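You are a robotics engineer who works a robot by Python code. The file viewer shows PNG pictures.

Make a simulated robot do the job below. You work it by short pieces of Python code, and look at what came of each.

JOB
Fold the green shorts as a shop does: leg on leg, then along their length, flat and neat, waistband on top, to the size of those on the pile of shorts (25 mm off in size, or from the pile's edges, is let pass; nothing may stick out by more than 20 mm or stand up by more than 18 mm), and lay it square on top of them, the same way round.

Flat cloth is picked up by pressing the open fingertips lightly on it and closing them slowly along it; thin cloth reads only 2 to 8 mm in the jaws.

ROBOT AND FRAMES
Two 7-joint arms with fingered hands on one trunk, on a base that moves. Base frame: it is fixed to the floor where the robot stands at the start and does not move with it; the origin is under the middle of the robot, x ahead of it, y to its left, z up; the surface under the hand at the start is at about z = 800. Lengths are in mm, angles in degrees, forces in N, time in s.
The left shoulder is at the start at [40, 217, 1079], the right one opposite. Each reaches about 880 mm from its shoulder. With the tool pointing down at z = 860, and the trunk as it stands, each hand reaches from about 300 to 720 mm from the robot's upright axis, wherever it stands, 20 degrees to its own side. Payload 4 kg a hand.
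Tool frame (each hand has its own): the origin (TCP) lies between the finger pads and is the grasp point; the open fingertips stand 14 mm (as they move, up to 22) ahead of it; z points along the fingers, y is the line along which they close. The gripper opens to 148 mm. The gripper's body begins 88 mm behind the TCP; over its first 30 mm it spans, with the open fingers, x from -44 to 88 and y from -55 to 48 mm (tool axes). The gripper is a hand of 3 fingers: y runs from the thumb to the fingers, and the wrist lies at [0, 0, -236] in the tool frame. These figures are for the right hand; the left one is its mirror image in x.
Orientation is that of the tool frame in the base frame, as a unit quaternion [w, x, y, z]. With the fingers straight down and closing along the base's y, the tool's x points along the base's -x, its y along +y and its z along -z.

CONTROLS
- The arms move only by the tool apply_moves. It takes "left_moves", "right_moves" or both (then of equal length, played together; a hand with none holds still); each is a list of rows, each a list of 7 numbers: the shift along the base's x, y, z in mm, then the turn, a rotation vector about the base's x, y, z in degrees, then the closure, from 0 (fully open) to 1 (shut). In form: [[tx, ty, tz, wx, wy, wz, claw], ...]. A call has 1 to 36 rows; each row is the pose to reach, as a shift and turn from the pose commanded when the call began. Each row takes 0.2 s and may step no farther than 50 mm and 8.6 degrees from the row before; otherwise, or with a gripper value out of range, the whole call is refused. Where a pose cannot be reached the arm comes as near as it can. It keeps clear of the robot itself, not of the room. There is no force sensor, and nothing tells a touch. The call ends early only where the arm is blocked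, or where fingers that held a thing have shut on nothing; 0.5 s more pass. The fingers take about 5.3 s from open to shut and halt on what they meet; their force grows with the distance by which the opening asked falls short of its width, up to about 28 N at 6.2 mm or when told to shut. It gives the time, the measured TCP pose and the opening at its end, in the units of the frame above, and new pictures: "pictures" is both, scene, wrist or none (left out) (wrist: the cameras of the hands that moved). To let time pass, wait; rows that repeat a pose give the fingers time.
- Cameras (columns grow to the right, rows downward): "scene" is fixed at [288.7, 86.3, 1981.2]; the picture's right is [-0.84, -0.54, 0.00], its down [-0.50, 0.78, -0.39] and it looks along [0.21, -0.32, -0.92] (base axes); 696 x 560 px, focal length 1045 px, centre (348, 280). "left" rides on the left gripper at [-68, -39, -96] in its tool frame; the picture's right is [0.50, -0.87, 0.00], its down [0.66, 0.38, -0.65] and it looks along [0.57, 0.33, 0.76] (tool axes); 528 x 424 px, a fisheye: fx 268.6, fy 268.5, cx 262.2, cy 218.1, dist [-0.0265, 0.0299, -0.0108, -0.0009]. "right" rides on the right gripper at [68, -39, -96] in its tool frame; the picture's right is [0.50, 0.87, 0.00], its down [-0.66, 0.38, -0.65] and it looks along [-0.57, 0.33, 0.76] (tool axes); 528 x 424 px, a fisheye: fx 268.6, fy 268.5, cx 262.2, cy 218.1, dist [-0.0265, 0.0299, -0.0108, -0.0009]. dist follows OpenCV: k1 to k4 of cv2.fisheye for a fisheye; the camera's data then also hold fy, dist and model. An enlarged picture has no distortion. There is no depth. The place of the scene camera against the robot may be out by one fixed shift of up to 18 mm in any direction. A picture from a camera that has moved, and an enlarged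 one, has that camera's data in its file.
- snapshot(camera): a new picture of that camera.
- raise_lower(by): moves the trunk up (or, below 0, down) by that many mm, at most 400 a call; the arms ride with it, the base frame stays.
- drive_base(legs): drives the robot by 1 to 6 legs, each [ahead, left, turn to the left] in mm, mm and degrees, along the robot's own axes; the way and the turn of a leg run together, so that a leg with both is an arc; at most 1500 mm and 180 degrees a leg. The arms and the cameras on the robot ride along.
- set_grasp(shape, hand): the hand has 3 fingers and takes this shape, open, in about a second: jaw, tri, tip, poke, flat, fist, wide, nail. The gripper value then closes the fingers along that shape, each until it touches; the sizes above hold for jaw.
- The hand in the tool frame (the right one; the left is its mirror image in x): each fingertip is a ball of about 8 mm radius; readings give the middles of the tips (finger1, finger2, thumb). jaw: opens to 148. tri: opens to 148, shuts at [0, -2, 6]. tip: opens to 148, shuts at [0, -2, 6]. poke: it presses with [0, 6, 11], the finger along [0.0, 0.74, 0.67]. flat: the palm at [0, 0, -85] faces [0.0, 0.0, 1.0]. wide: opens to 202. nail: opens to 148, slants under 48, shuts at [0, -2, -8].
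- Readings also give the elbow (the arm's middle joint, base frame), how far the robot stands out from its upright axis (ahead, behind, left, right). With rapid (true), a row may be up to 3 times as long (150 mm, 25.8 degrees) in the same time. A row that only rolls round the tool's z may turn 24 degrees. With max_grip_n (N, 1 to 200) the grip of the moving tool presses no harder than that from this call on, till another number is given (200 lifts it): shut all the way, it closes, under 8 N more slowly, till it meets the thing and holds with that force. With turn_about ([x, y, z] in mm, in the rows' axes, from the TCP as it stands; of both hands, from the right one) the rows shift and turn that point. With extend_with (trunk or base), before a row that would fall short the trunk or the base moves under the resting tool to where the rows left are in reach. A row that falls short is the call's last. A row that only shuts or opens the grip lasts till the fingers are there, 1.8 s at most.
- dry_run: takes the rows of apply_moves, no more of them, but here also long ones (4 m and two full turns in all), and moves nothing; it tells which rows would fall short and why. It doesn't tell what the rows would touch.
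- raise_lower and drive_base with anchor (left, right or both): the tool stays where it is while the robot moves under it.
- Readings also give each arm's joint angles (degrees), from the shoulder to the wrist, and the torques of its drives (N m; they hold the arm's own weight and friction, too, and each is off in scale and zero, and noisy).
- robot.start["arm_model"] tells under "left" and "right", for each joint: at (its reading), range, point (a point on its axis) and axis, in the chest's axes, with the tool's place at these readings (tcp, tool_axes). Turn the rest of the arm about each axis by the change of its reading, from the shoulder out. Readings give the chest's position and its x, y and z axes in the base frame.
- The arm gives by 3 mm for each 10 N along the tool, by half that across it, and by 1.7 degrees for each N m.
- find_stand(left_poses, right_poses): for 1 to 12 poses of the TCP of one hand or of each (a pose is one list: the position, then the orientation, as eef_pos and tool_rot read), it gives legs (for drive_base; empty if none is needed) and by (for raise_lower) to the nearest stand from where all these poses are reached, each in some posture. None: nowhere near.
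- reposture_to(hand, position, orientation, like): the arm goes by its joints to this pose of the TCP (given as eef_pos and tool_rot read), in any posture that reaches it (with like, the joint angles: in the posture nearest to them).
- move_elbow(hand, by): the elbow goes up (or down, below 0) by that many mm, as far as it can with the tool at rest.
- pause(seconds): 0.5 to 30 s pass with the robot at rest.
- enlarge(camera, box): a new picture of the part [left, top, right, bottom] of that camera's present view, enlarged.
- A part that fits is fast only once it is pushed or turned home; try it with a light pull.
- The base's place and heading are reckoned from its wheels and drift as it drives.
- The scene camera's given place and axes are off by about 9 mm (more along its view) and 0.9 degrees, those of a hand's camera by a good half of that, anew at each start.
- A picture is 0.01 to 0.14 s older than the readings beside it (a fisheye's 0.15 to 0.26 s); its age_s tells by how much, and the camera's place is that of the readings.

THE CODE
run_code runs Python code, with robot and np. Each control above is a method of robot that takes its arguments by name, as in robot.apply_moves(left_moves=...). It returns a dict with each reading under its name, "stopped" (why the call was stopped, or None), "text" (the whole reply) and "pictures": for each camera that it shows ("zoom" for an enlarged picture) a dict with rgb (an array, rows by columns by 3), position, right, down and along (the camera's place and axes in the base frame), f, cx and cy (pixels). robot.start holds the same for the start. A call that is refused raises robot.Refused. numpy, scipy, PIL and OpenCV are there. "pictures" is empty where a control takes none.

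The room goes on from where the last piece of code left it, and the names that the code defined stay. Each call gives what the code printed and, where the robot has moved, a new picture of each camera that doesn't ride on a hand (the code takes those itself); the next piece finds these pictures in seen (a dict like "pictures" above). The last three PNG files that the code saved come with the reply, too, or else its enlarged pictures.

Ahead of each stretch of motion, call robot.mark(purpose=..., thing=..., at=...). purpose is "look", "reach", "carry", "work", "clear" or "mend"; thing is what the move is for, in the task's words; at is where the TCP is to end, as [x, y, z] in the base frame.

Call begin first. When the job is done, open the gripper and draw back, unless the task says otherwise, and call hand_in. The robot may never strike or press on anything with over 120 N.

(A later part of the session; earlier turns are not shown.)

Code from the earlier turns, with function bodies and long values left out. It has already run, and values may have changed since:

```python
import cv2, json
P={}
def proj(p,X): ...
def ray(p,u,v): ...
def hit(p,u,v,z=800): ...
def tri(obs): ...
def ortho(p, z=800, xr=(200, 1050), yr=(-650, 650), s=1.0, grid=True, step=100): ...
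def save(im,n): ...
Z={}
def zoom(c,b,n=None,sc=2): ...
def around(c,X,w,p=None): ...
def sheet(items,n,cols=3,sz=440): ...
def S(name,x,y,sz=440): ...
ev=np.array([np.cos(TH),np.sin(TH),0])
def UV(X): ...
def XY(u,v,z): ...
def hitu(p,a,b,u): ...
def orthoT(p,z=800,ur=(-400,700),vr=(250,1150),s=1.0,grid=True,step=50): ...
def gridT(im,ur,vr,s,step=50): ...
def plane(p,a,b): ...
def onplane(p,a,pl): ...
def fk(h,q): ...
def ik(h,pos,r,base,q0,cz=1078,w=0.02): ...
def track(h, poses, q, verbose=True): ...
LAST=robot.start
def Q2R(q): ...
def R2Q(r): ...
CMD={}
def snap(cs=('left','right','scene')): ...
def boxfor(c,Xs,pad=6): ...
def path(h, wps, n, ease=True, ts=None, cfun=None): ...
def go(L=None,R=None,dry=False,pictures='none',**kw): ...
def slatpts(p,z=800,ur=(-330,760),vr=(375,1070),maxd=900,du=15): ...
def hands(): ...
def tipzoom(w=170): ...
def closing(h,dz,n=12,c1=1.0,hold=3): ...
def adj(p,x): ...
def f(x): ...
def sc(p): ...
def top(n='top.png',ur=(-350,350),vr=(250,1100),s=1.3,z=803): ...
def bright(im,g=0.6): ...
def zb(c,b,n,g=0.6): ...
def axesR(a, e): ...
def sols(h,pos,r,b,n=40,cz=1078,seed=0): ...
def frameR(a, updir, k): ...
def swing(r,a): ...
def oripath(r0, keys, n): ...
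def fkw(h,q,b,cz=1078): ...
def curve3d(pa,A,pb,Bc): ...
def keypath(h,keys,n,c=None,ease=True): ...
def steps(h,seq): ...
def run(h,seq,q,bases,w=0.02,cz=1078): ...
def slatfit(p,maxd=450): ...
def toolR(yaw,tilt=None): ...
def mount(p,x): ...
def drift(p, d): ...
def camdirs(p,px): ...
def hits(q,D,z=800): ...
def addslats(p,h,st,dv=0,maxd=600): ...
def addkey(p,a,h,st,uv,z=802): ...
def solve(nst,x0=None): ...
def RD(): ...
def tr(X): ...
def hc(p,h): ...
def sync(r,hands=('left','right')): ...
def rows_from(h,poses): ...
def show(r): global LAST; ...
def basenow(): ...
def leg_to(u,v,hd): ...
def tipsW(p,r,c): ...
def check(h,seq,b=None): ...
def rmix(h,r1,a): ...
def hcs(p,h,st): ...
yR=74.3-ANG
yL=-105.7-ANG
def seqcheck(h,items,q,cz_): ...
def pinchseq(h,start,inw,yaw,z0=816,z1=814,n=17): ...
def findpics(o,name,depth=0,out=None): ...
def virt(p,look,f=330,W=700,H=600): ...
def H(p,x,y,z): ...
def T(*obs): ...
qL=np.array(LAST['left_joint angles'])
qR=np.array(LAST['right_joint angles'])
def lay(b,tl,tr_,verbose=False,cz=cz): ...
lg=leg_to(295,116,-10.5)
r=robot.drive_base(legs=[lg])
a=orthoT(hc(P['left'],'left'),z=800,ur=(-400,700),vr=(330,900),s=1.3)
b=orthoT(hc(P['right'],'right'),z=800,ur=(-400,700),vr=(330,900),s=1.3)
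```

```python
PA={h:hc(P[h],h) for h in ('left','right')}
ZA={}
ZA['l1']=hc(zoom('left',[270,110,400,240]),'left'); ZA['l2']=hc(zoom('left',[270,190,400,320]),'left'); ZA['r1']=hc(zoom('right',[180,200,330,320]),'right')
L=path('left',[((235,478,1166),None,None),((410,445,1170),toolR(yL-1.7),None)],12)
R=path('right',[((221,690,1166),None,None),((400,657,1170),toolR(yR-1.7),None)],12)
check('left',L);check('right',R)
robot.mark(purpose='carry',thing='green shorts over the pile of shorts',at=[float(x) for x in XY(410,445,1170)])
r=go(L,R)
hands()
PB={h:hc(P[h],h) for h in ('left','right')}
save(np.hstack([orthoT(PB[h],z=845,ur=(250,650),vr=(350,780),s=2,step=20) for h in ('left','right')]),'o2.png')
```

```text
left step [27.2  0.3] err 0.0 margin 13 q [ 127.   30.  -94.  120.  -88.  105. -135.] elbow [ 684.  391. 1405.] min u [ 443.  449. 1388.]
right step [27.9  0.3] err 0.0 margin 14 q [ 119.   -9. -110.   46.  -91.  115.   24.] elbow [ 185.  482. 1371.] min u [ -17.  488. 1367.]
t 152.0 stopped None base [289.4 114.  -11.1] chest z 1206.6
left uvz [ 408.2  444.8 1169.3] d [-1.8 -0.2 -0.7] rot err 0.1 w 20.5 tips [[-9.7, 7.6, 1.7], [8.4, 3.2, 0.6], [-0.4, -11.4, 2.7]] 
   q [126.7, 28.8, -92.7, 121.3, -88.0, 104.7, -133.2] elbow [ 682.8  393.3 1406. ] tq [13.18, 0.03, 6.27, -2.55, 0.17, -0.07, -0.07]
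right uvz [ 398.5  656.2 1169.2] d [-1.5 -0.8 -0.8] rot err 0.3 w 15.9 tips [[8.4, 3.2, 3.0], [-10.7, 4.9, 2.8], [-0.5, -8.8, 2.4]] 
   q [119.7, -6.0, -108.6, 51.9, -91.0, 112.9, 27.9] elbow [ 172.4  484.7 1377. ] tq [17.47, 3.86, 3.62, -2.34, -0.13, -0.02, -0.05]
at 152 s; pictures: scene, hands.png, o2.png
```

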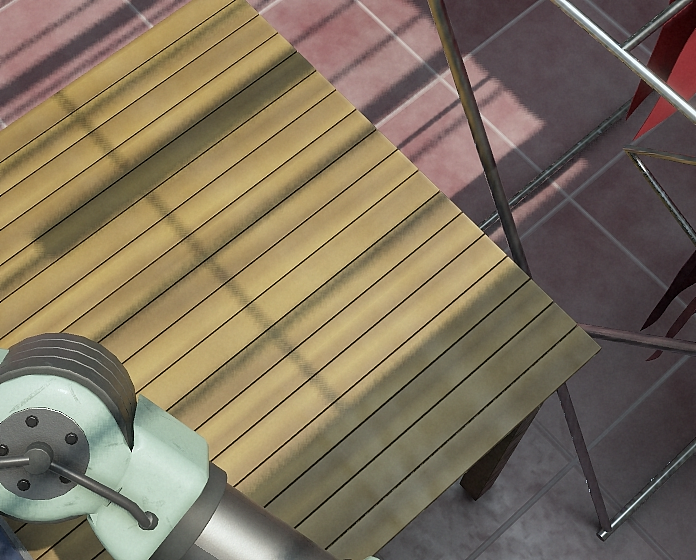

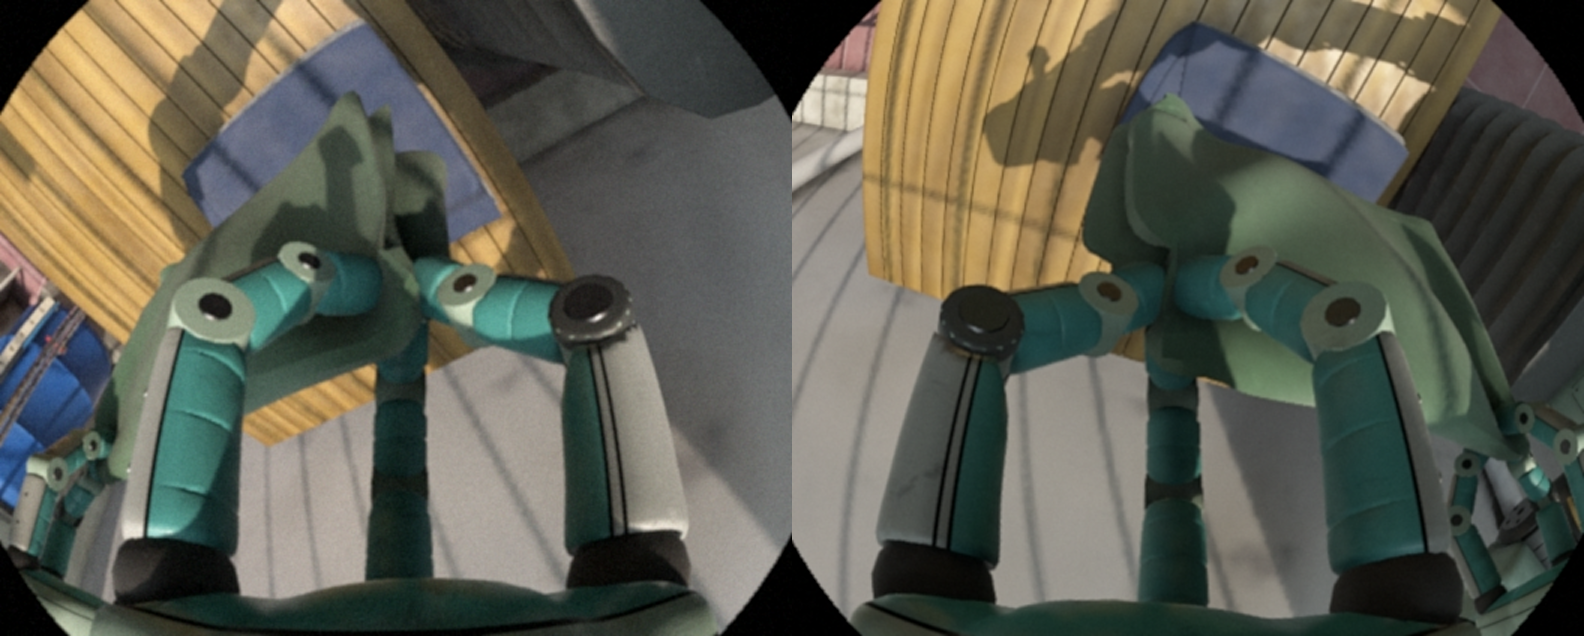

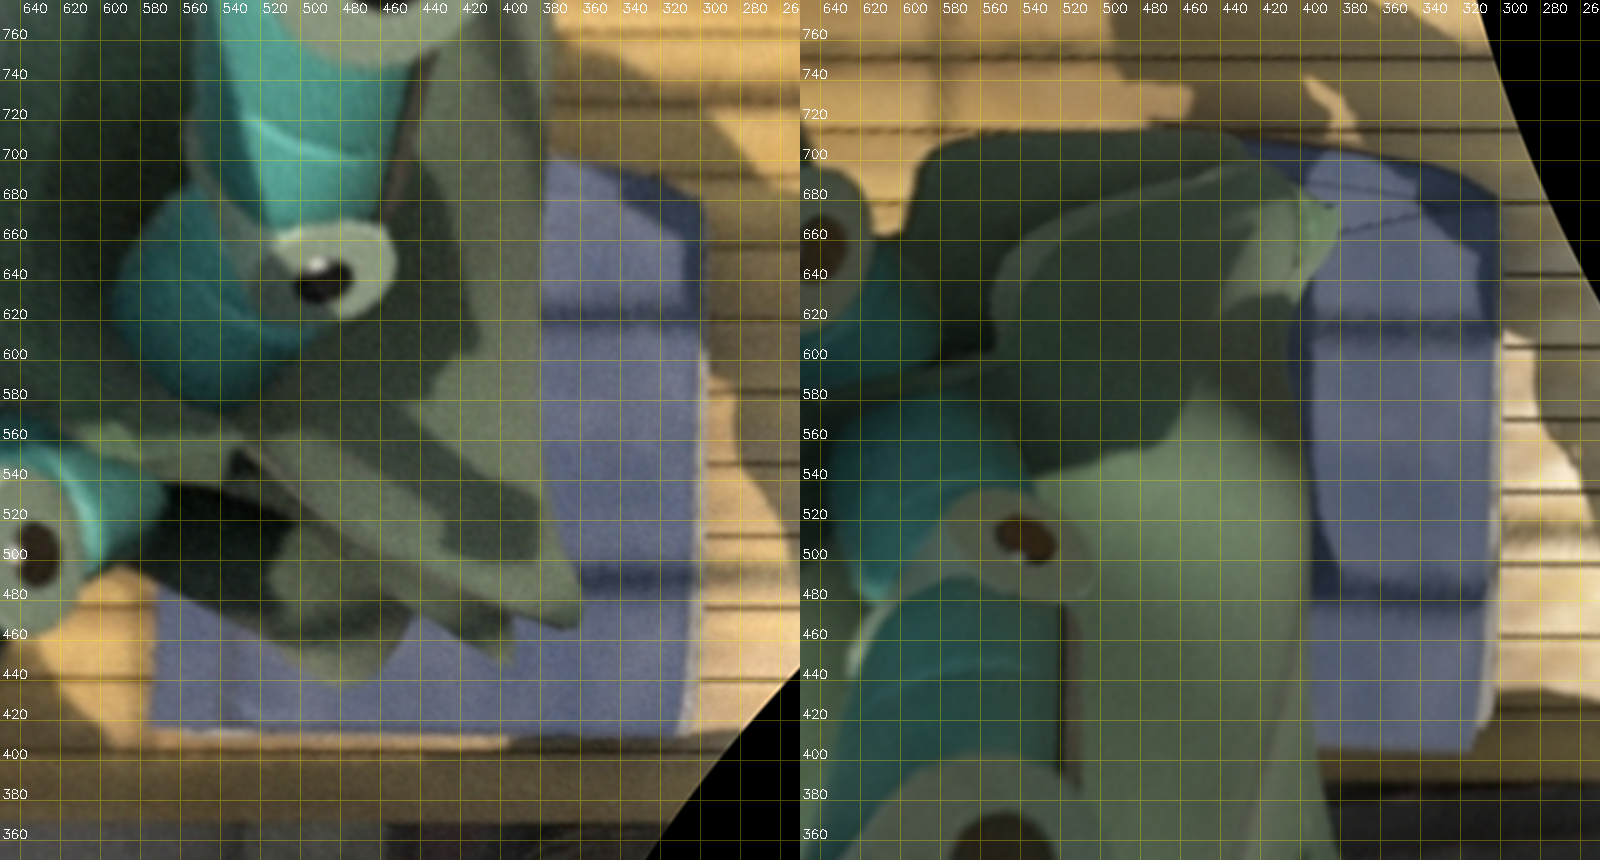

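```python
yl=yL-2.6; yr=yR-2.6
OFF=np.array([-7,212,0])
def both(keys,n,ts=None,ease=True,tilts=None,cs=None):
    out=[]
    for h,yaw,off in (('left',yl,np.zeros(3)),('right',yr,OFF)):
        w=[(tuple(np.array(k[:3])+off),toolR(yaw,k[3]*ev),(k[4] if len(k)>4 else None)) for k in keys]
        out.append(path(h,w,n,ts=ts,ease=ease))
    return out
L,R=both([(540,440,1163,20),(612,437,1120,32),(610,436,1080,33),(535,433,1042,33),(452,430,1012,33)],28,ts=[0.25,0.44,0.56,0.78,1.0])
check('left',L);check('right',R)
print(np.round([UV(p) for p,_,_ in L])[::2].tolist())
go(L,R,dry=True)
```

```text
left step [22.6  3.3] err 0.0 margin 8 q [ 111.   10. -111.  128. -113.  118. -121.] elbow [ 572.  477. 1328.] min u [ 572.  477. 1328.]
right step [22.6  3.3] err 0.0 margin 1 q [ 94.  12. -96.  82. -92.  63.  60.] elbow [  58.  537. 1229.] min u [  58.  537. 1229.]
[[422.0, 445.0, 1170.0], [450.0, 443.0, 1169.0], [483.0, 442.0, 1168.0], [519.0, 441.0, 1165.0], [555.0, 439.0, 1160.0], [596.0, 438.0, 1141.0], [612.0, 437.0, 1115.0], [610.0, 436.0, 1084.0], [596.0, 435.0, 1065.0], [561.0, 434.0, 1051.0], [529.0, 433.0, 1039.0], [503.0, 432.0, 1029.0], [479.0, 431.0, 1021.0], [460.0, 430.0, 1014.0]]
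every row is in reach
left fingertips at the last pose, as now bent (base frame): [[546.0, 306.0, 1004.0], [548.0, 321.0, 1015.0], [533.0, 321.0, 1011.0]]
right fingertips at the last pose, as now bent (base frame): [[737.0, 245.0, 1005.0], [742.0, 259.0, 1015.0], [751.0, 246.0, 1009.0]]
at 155 s; pictures: scene
```

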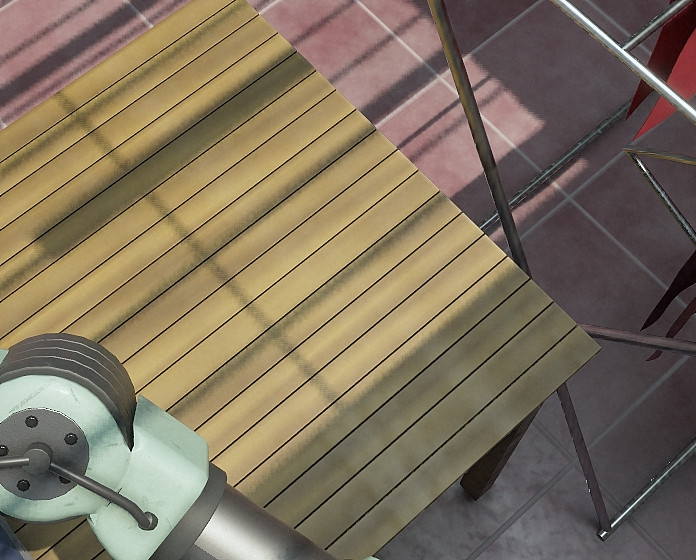

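```python
w_,mm,qs,els=run('left',[(UV(p),r_) for p,r_,c in L],np.array(LAST['left_joint angles']),[basenow()]*len(L),cz=LAST['chest position'][2])
print('left elbow max u',np.round(els[els[:,0].argmax()]))
assert els[:,0].max()<775
robot.mark(purpose='carry',thing='green shorts, lay them on the pile of shorts with the waistband on top',at=[float(x) for x in XY(320,426,880)])
r=go(L,R)
hands(); tipzoom(300)
```

```text
left elbow max u [ 730.  335. 1421.]
t 161.0 stopped None base [289.4 114.  -11.1] chest z 1206.6
left uvz [ 449.4  429.1 1012. ] d [-2.6 -0.9 -0. ] rot err 0.4 w 20.3 tips [[-9.7, 7.6, 1.7], [9.3, 2.7, 1.2], [-0.4, -11.4, 2.7]] 
   q [111.8, 8.6, -110.9, 128.6, -111.8, 116.6, -118.4] elbow [ 566.2  477.6 1333. ] tq [13.97, 2.07, 5.92, 0.21, 0.28, 0.35, 0.01]
right uvz [ 442.8  640.6 1011.4] d [-2.2 -1.4 -0.6] rot err 0.3 w 15.9 tips [[8.4, 3.2, 3.0], [-10.7, 4.9, 2.8], [0.1, -8.7, 1.8]] 
   q [94.1, 13.9, -95.5, 85.6, -93.9, 62.9, 62.8] elbow [  51.6  537.9 1230. ] tq [18.61, 0.22, 6.36, -0.27, 0.07, -0.24, -0.1]
at 161 s; pictures: scene, hands.png, tips.png
```

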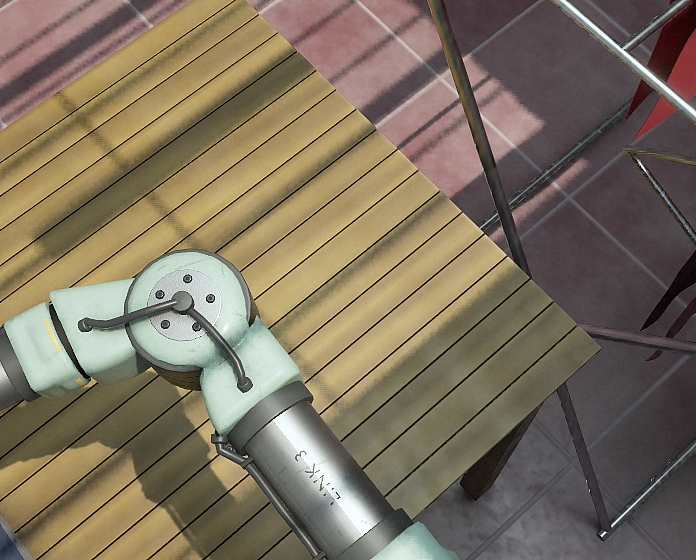

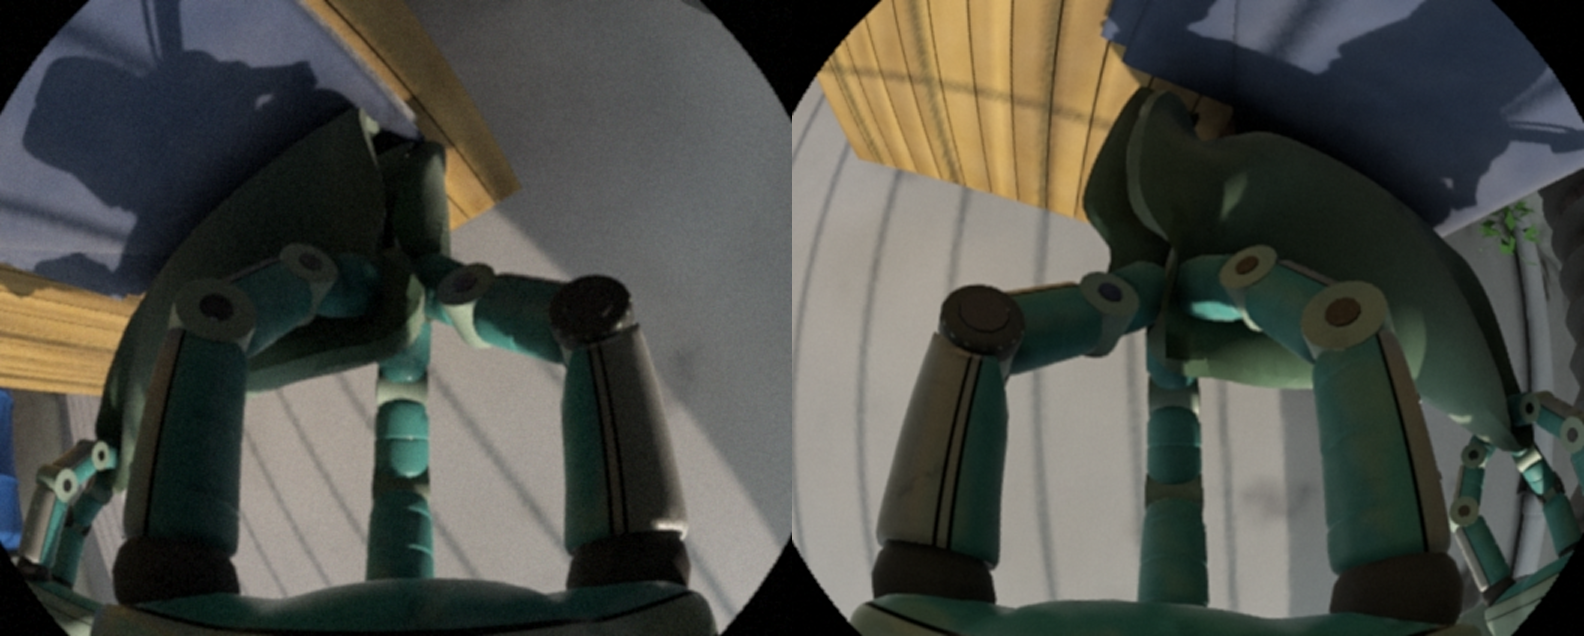

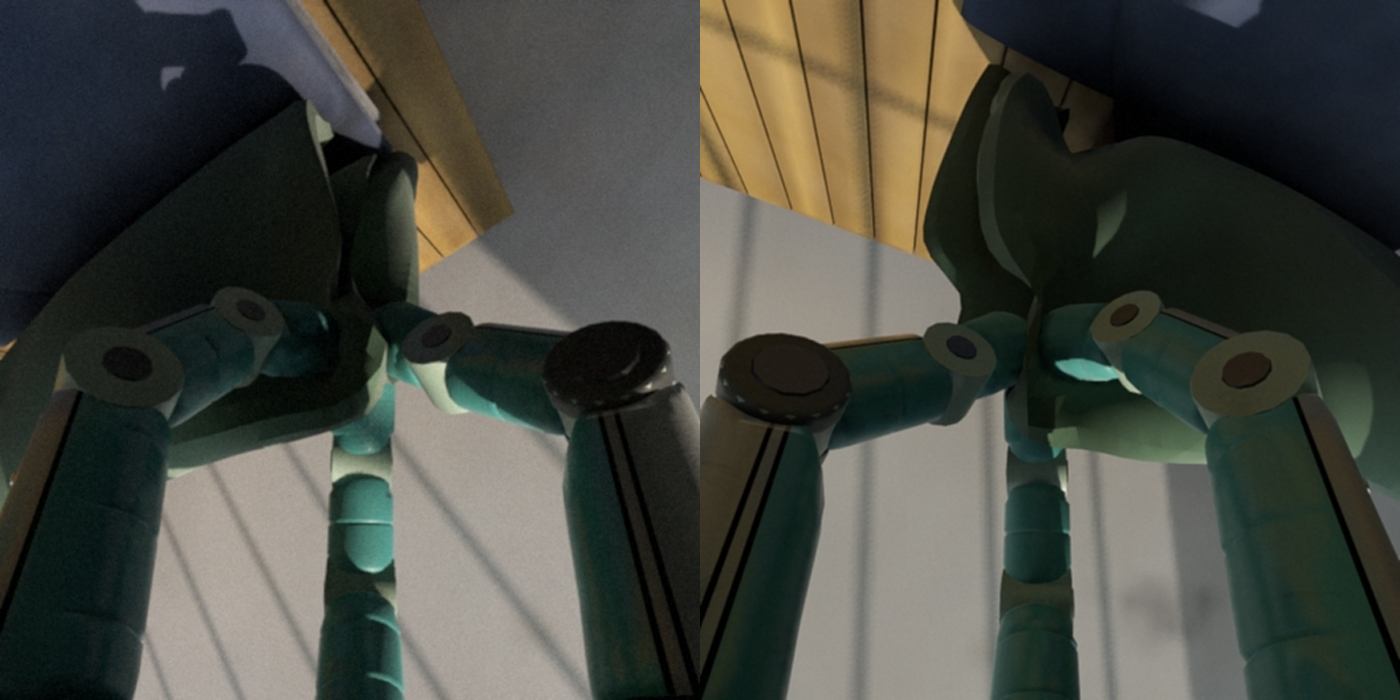

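```python
snap(('left','right'))
zb('left',[180,30,330,180],'l',0.45)
zb('right',[180,20,360,200],'r',0.45)
PC={h:hc(P[h],h) for h in ('left','right')}
for h in PC: print(UV(PC[h]['position']))
save(bright(np.hstack([orthoT(PC[h],z=846,ur=(380,720),vr=(350,780),s=2,step=20) for h in ('left','right')]),0.5),'o2.png')
```

```text
[ 343.9  387.2 1058.8]
[ 329.1  663.9 1052.2]
at 161 s; pictures: zl.png, zr.png, o2.png
```

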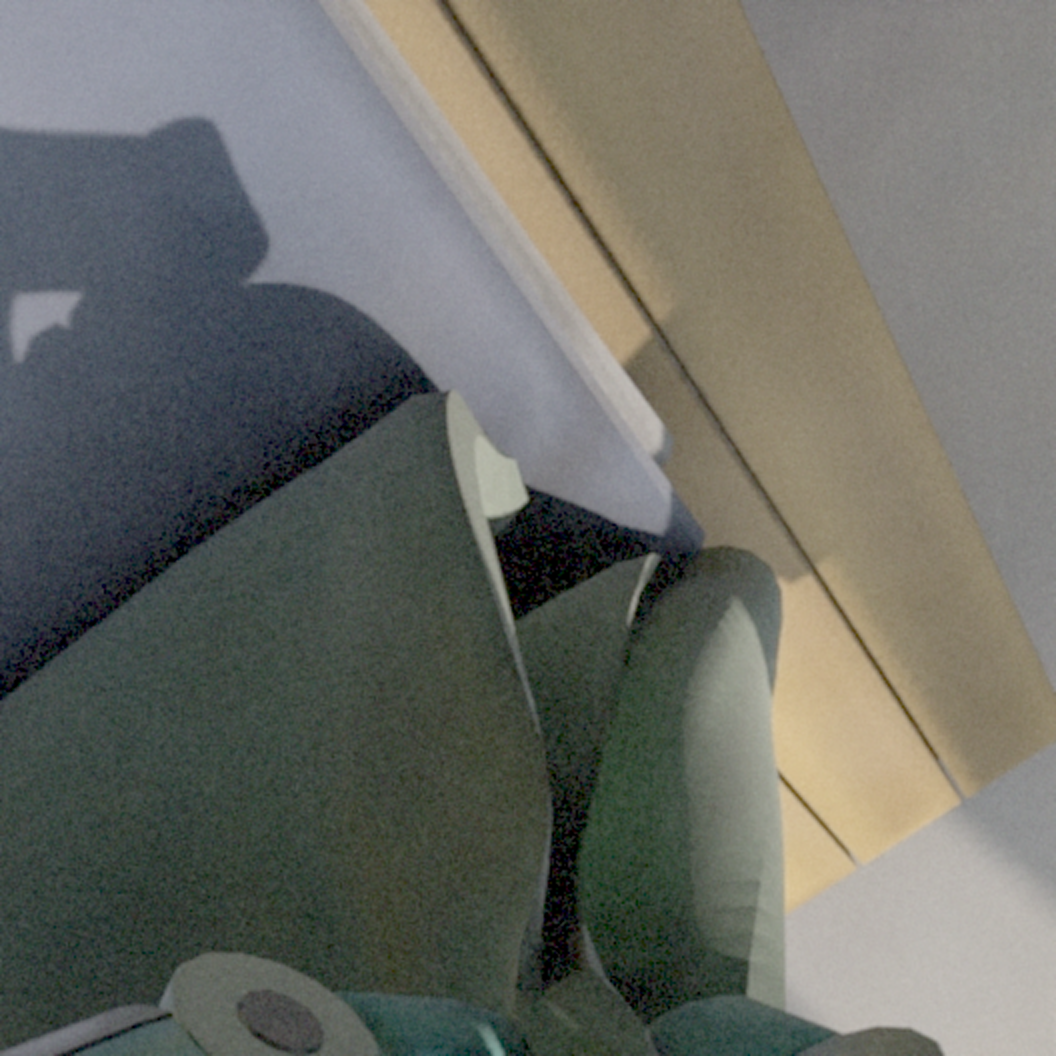

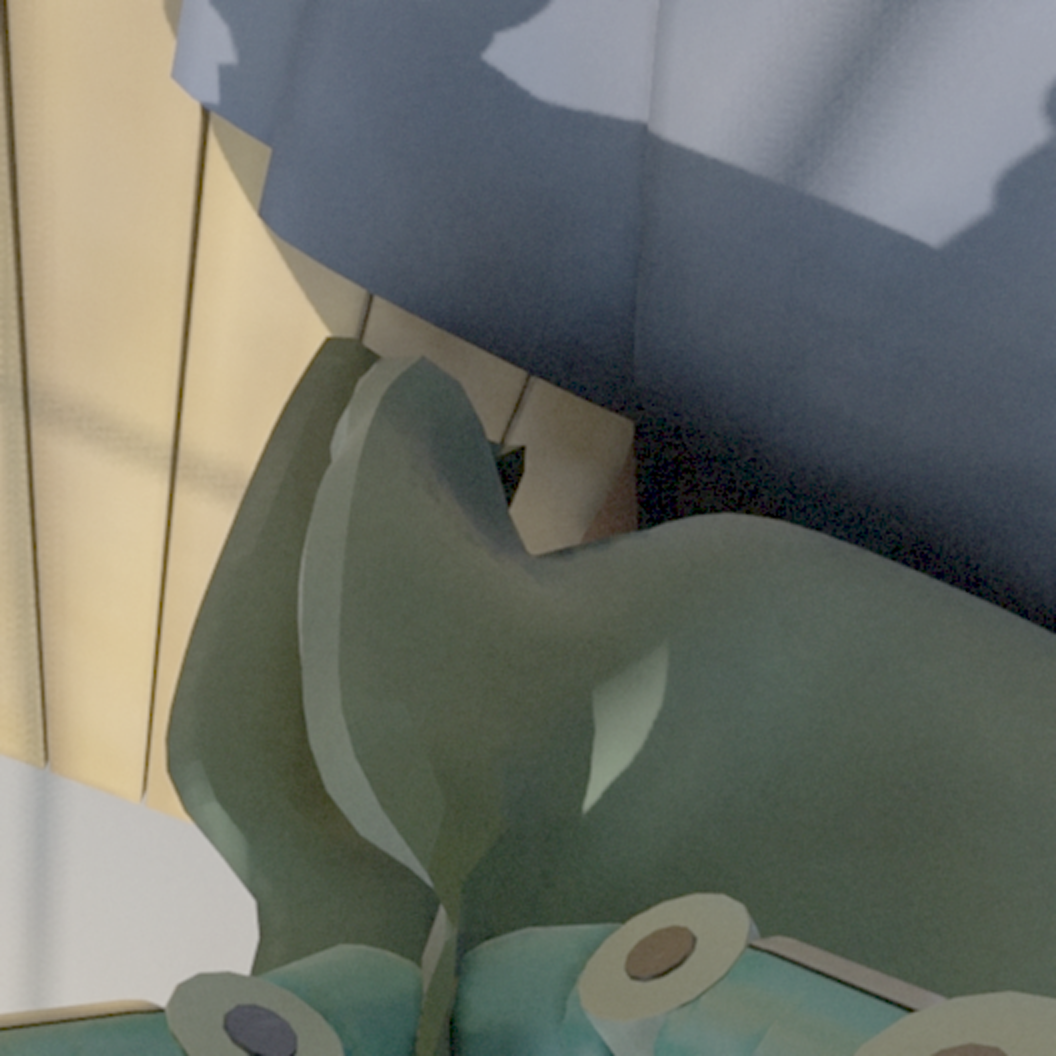

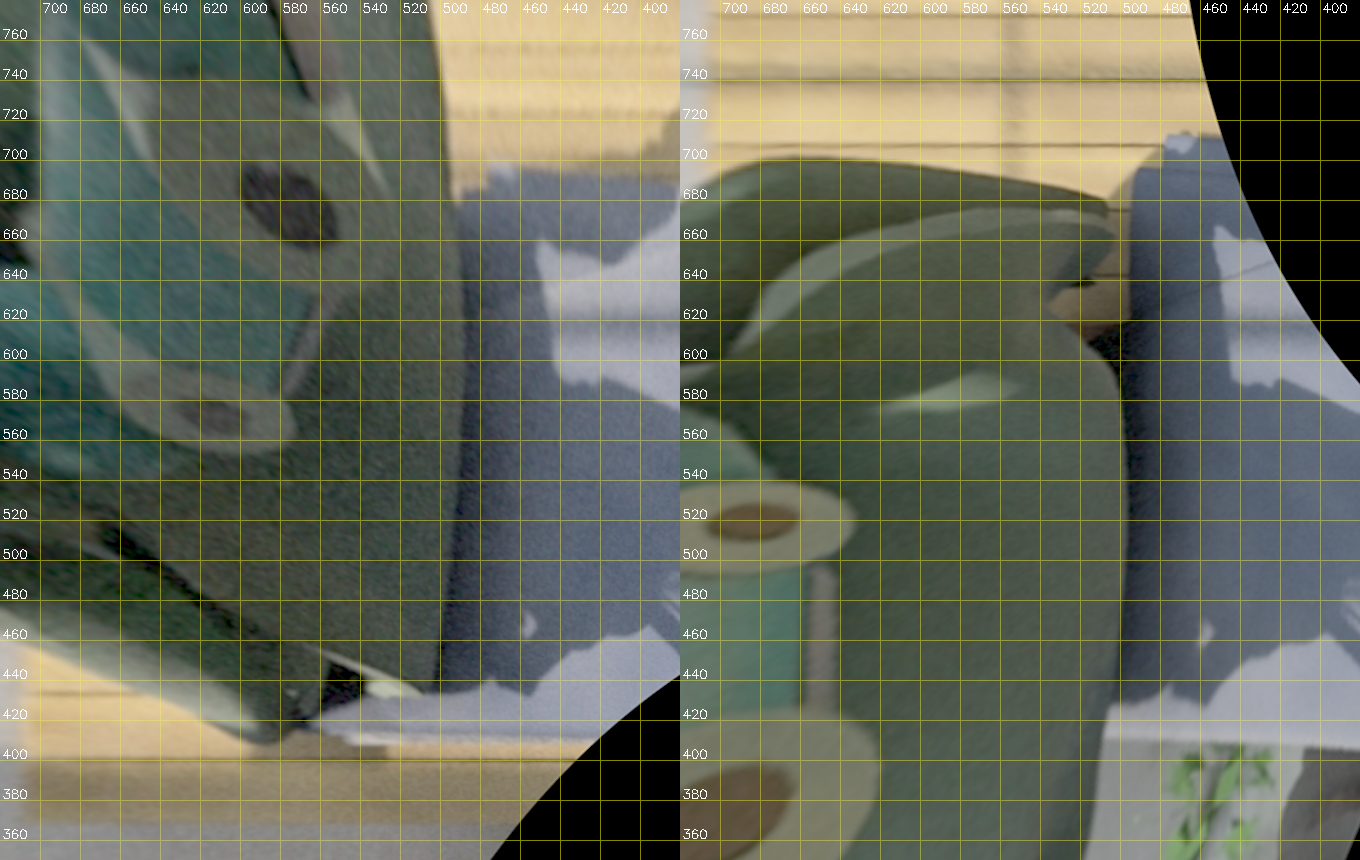

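```python
L,R=both([(388,427,950,37),(328,425,877,42)],14)
check('left',L);check('right',R)
r=go(L,R)
hands()
zb('left',[200,90,350,240],'l',0.55)
zb('right',[150,60,350,260],'r',0.55)
```

```text
left step [16.3  0.8] err 0.0 margin 4 q [  93.  -19. -123.   98. -116.  117. -118.] elbow [ 393.  485. 1210.] min u [ 393.  485. 1210.]
right step [16.3  0.8] err 0.0 margin 36 q [ 74.  32. -94.  91. -91.  48.  46.] elbow [ -69.  496. 1119.] min u [ -69.  496. 1119.]
t 165.5 stopped None base [289.4 114.  -11.1] chest z 1206.9
left uvz [325.7 424.3 876.6] d [-2.3 -0.7 -0.4] rot err 0.1 w 19.0 tips [[-9.3, 7.7, 1.7], [8.8, 2.1, 2.5], [0.4, -11.2, 3.0]] 
   q [92.1, -19.2, -121.7, 98.7, -118.4, 119.5, -117.7] elbow [ 396.1  485.1 1204. ] tq [14.17, 1.37, 5.82, 1.62, 0.2, 0.29, 0.04]
right uvz [318.7 635.9 876.1] d [-2.3 -1.1 -0.9] rot err 0.3 w 15.9 tips [[8.4, 3.2, 3.0], [-10.7, 4.9, 2.8], [0.1, -8.7, 1.8]] 
   q [74.6, 33.9, -94.5, 93.4, -92.6, 47.7, 47.8] elbow [ -73.1  495.1 1121. ] tq [16.58, 0.98, 5.66, 1.28, 0.08, -0.11, -0.07]
at 166 s; pictures: scene, hands.png, zl.png, zr.png
```

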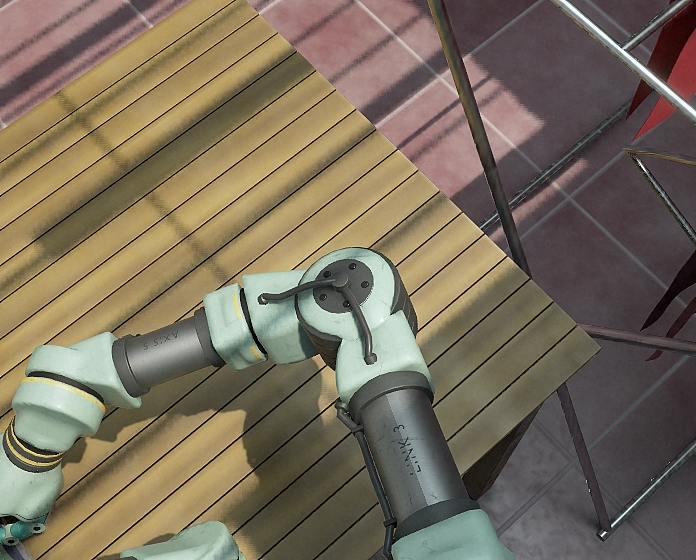

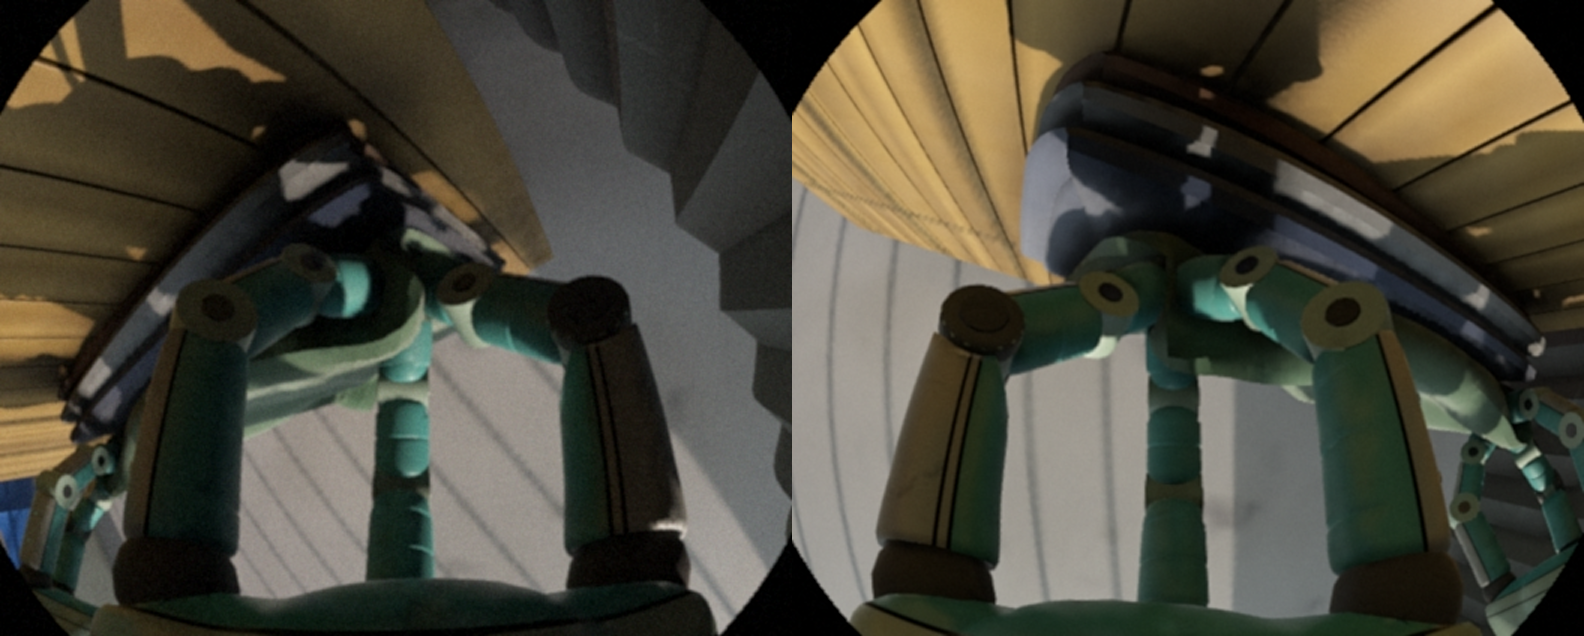

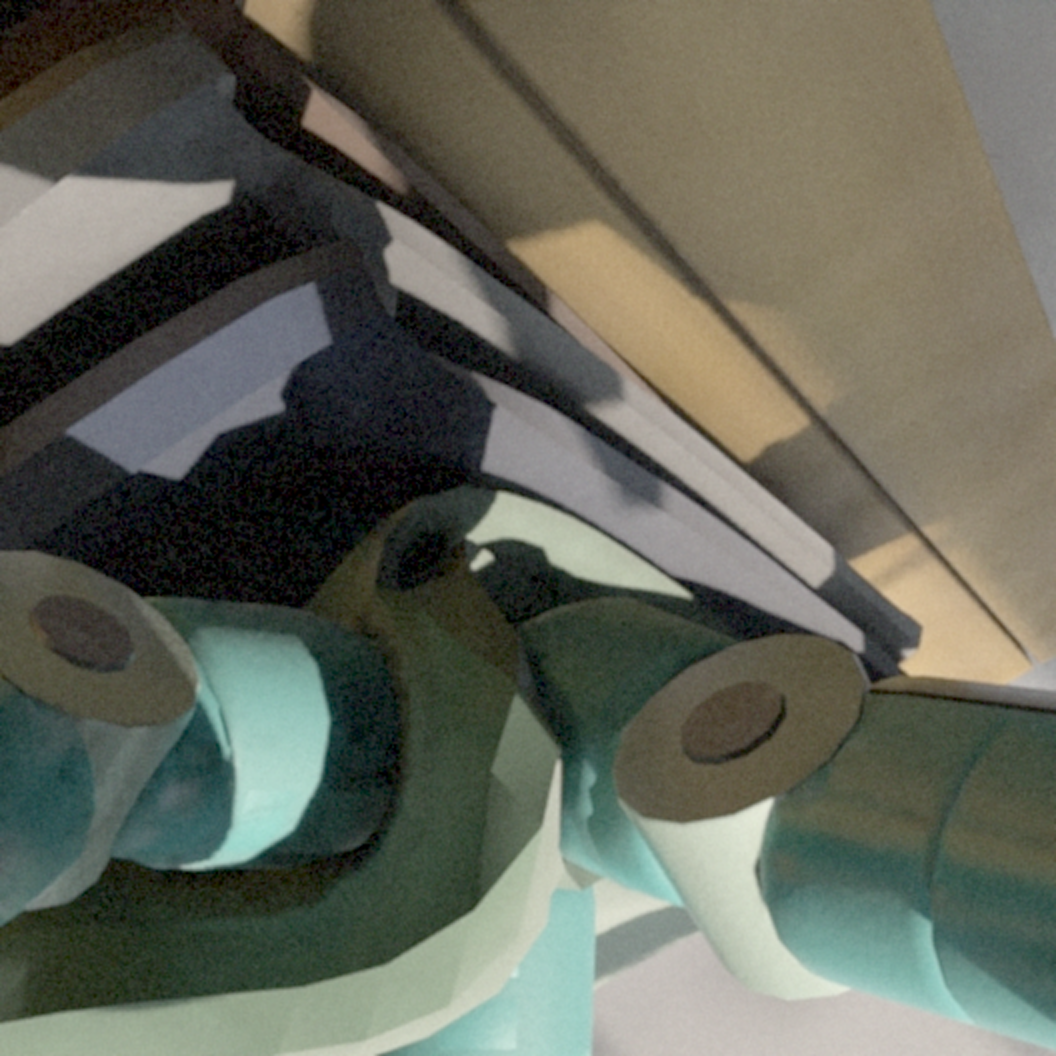

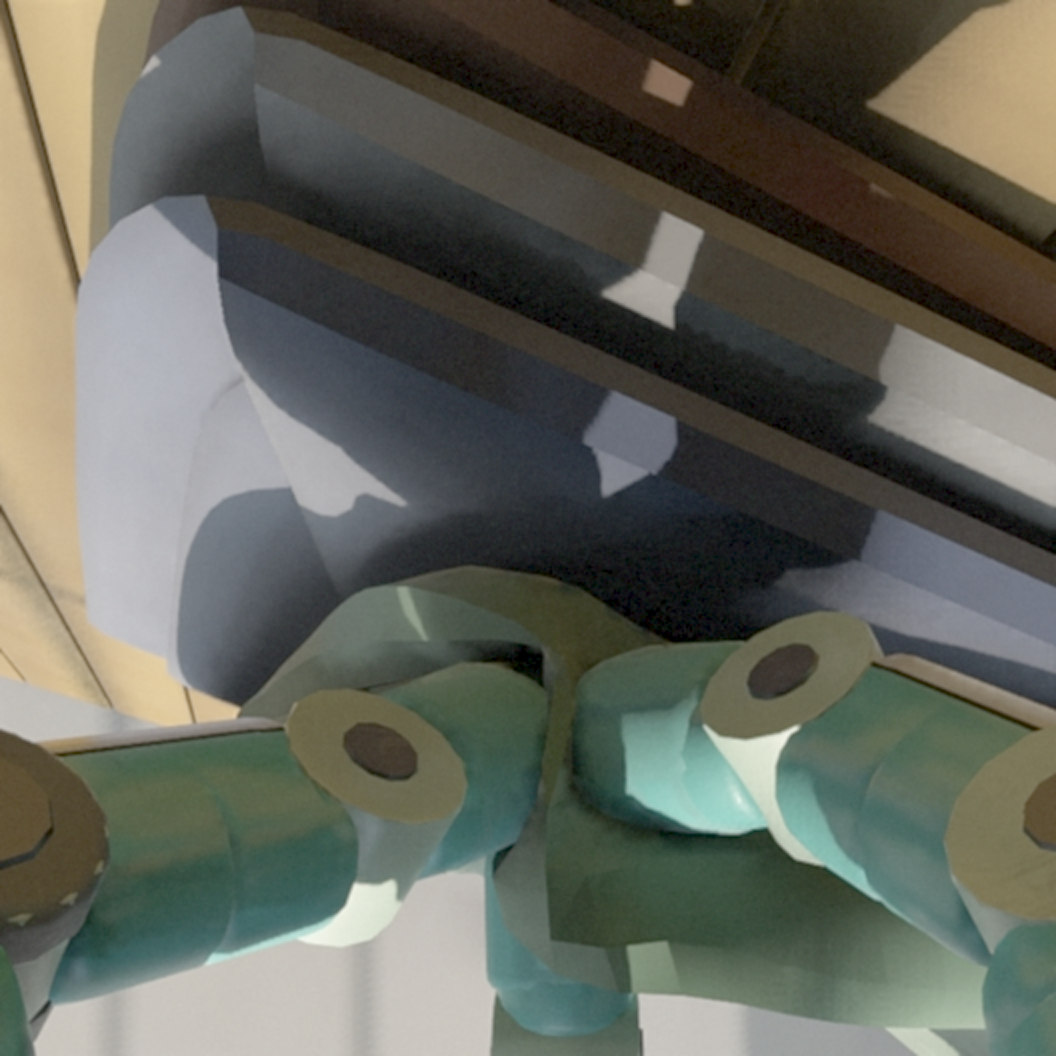

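```python
snap()
PD={h:hc(P[h],h) for h in ('left','right')}
for h in PD: print(UV(PD[h]['position']))
def ann(p,pts,name,g=0.55):
    im=np.ascontiguousarray(cv2.resize(bright(p['rgb'],g),None,fx=2,fy=2,interpolation=cv2.INTER_CUBIC))
    for q in pts:
        x,y=(proj(p,XY(*q)[None])[0]*2).astype(int); cv2.circle(im,(int(x),int(y)),4,(255,0,0),-1); cv2.putText(im,'%d,%d'%q[:2],(int(x)+5,int(y)),0,0.45,(255,255,0),1)
    save(im,name)
ann(hc(Z['l'],'left'),[(312,412,845),(400,413,845),(500,414,845),(575,416,845),(620,416,845)],'al.png')
ann(hc(Z['r'],'right'),[(298,682,845),(380,704,845),(480,715,842),(495,697,842),(495,660,845),(400,680,850),(400,660,850)],'ar.png')
zb('scene',[0,440,150,560],'s',0.7)
```

```text
[214.1 382.8 906.3]
[200.3 659.3 899.4]
at 166 s; pictures: al.png, ar.png, zs.png
```

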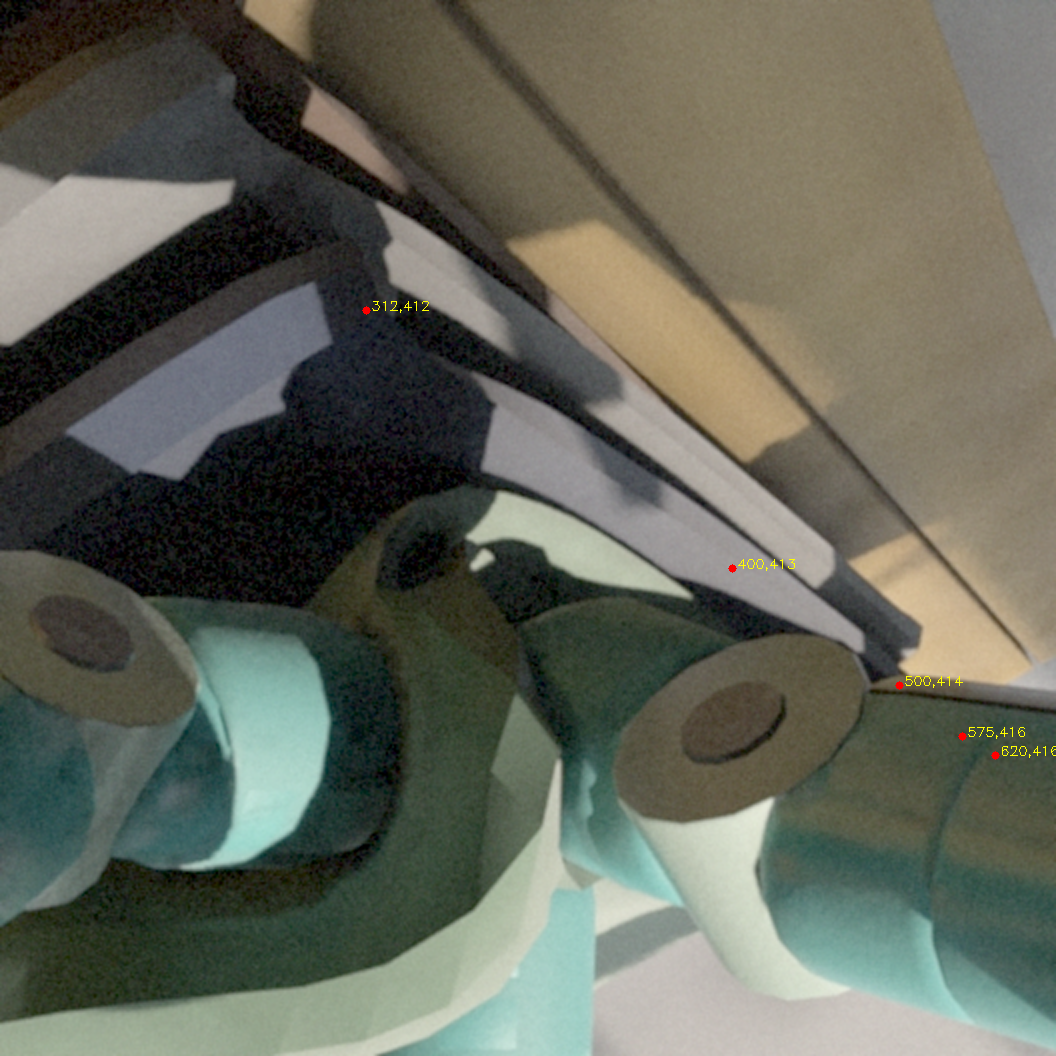

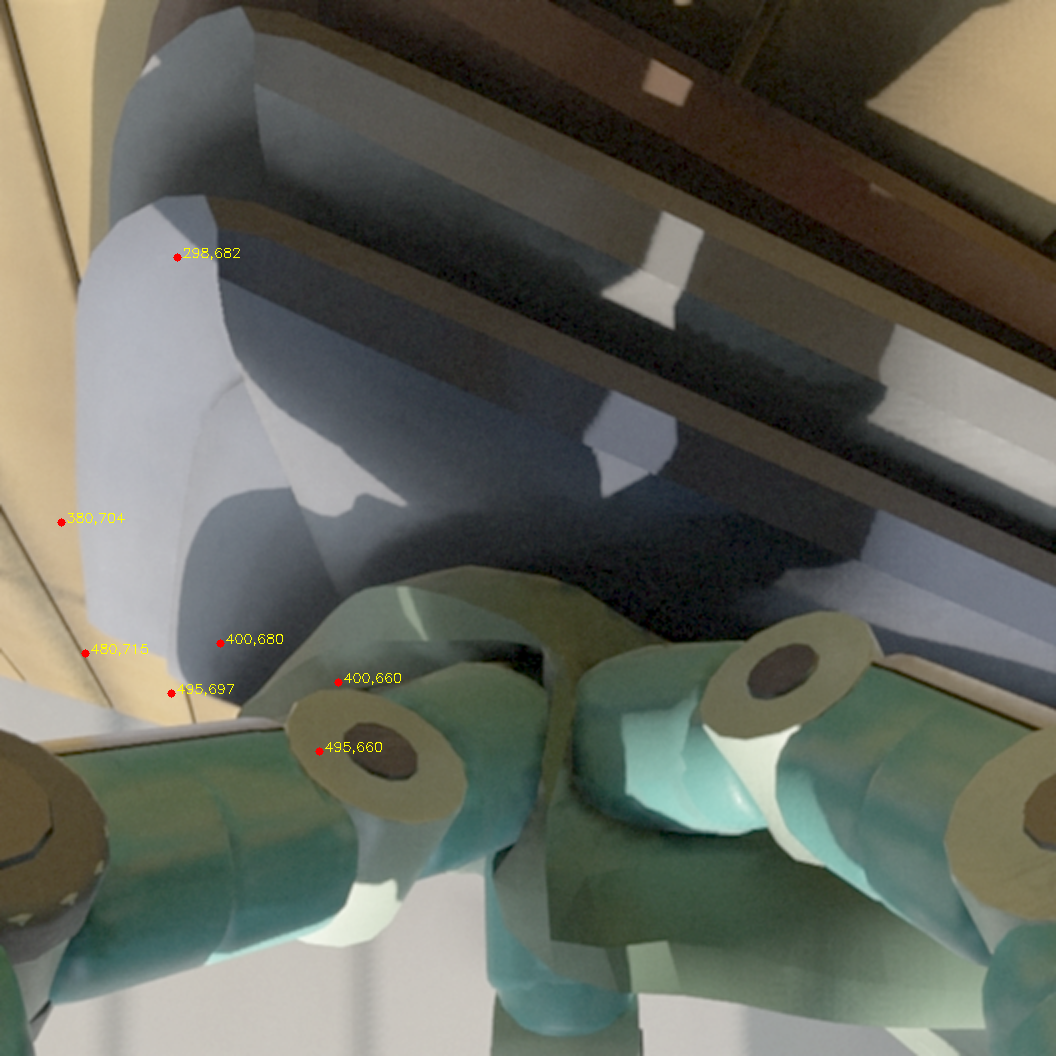

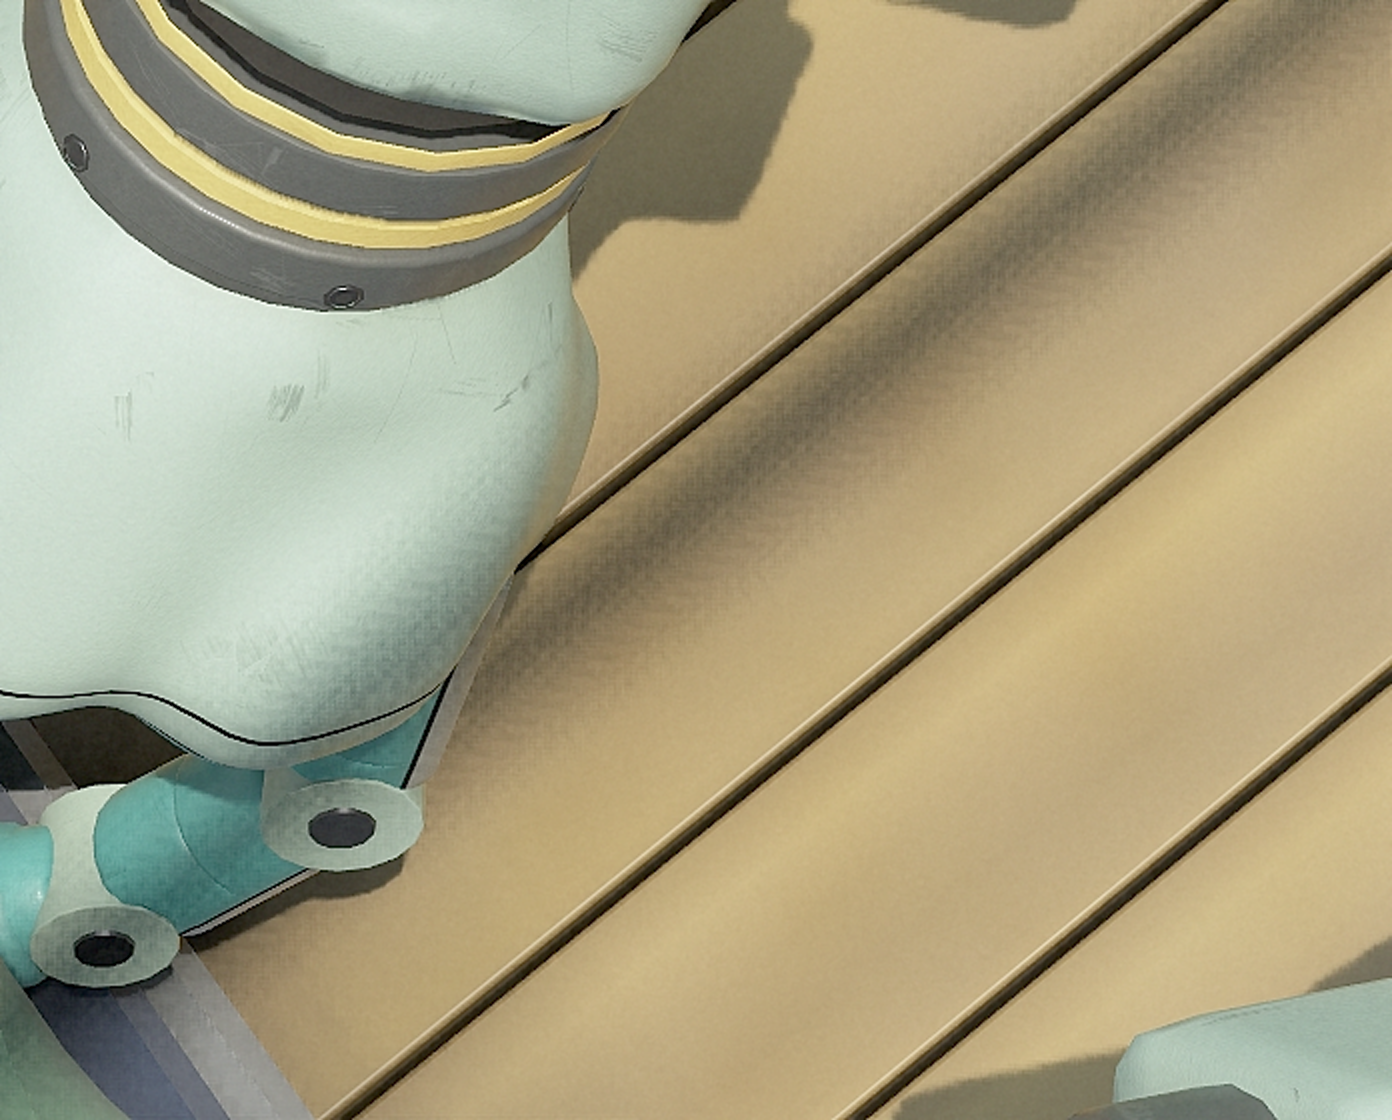

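```python
def rel(h,yaw,end):
    p=UV(CMD[h][0])
    w=[((p[0]-1,p[1],p[2]),None,0.88),((p[0]-5,p[1],p[2]+3),None,0.76),((p[0]-42,p[1],p[2]+42),toolR(yaw,36*ev),0.62),((p[0]-20,(p[1]+end[1])/2,p[2]+105),toolR(yaw,18*ev),0.42),(end,toolR(yaw),0.2)]
    return path(h,w,26,ts=[0.14,0.28,0.5,0.74,1.0],ease=False)
L=rel('left',yl,(375,440,1030)); R=rel('right',yr,(375,670,1030))
check('left',L);check('right',R)
robot.mark(purpose='clear',thing='green shorts on the pile of shorts',at=[float(x) for x in XY(375,440,1030)])
r=go(L,R)
hands()
PE={h:hc(P[h],h) for h in ('left','right')}
save(bright(np.hstack([orthoT(PE[h],z=855,ur=(250,650),vr=(350,780),s=2,step=20) for h in ('left','right')]),0.7),'o2.png')
```

```text
left step [14.2  3.3] err 0.0 margin 3 q [ 100.   23.  -89.  130. -113.  107. -119.] elbow [ 653.  468. 1269.] min u [ 384.  482. 1222.]
right step [15.8  3.3] err 0.0 margin 22 q [ 106.   -1. -111.   62.  -94.   96.   41.] elbow [ 142.  520. 1302.] min u [ -94.  492. 1153.]
t 172.8 stopped None base [289.4 114.  -11.1] chest z 1206.5
left uvz [ 373.8  439.7 1029.9] d [-1.2 -0.3 -0.1] rot err 0.4 w 117.5 tips [[-58.1, 33.6, 6.1], [58.7, 33.7, 6.3], [-0.3, -66.9, 6.8]] 
   q [99.5, 22.0, -87.0, 130.9, -114.6, 108.8, -117.7] elbow [ 648.9  471.4 1266. ] tq [14.47, 0.52, 6.68, -0.04, 0.12, -0.06, 0.07]
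right uvz [ 374.4  669.3 1029.8] d [-0.6 -0.7 -0.2] rot err 0.2 w 115.2 tips [[57.8, 33.9, 5.9], [-58.9, 33.1, 5.8], [-0.2, -67.3, 6.3]] 
   q [107.1, 0.5, -109.8, 66.1, -95.1, 95.5, 43.4] elbow [ 133.7  522.5 1305. ] tq [18.22, 2.02, 4.48, -1.3, -0.09, 0.03, -0.1]
at 173 s; pictures: scene, hands.png, o2.png
```

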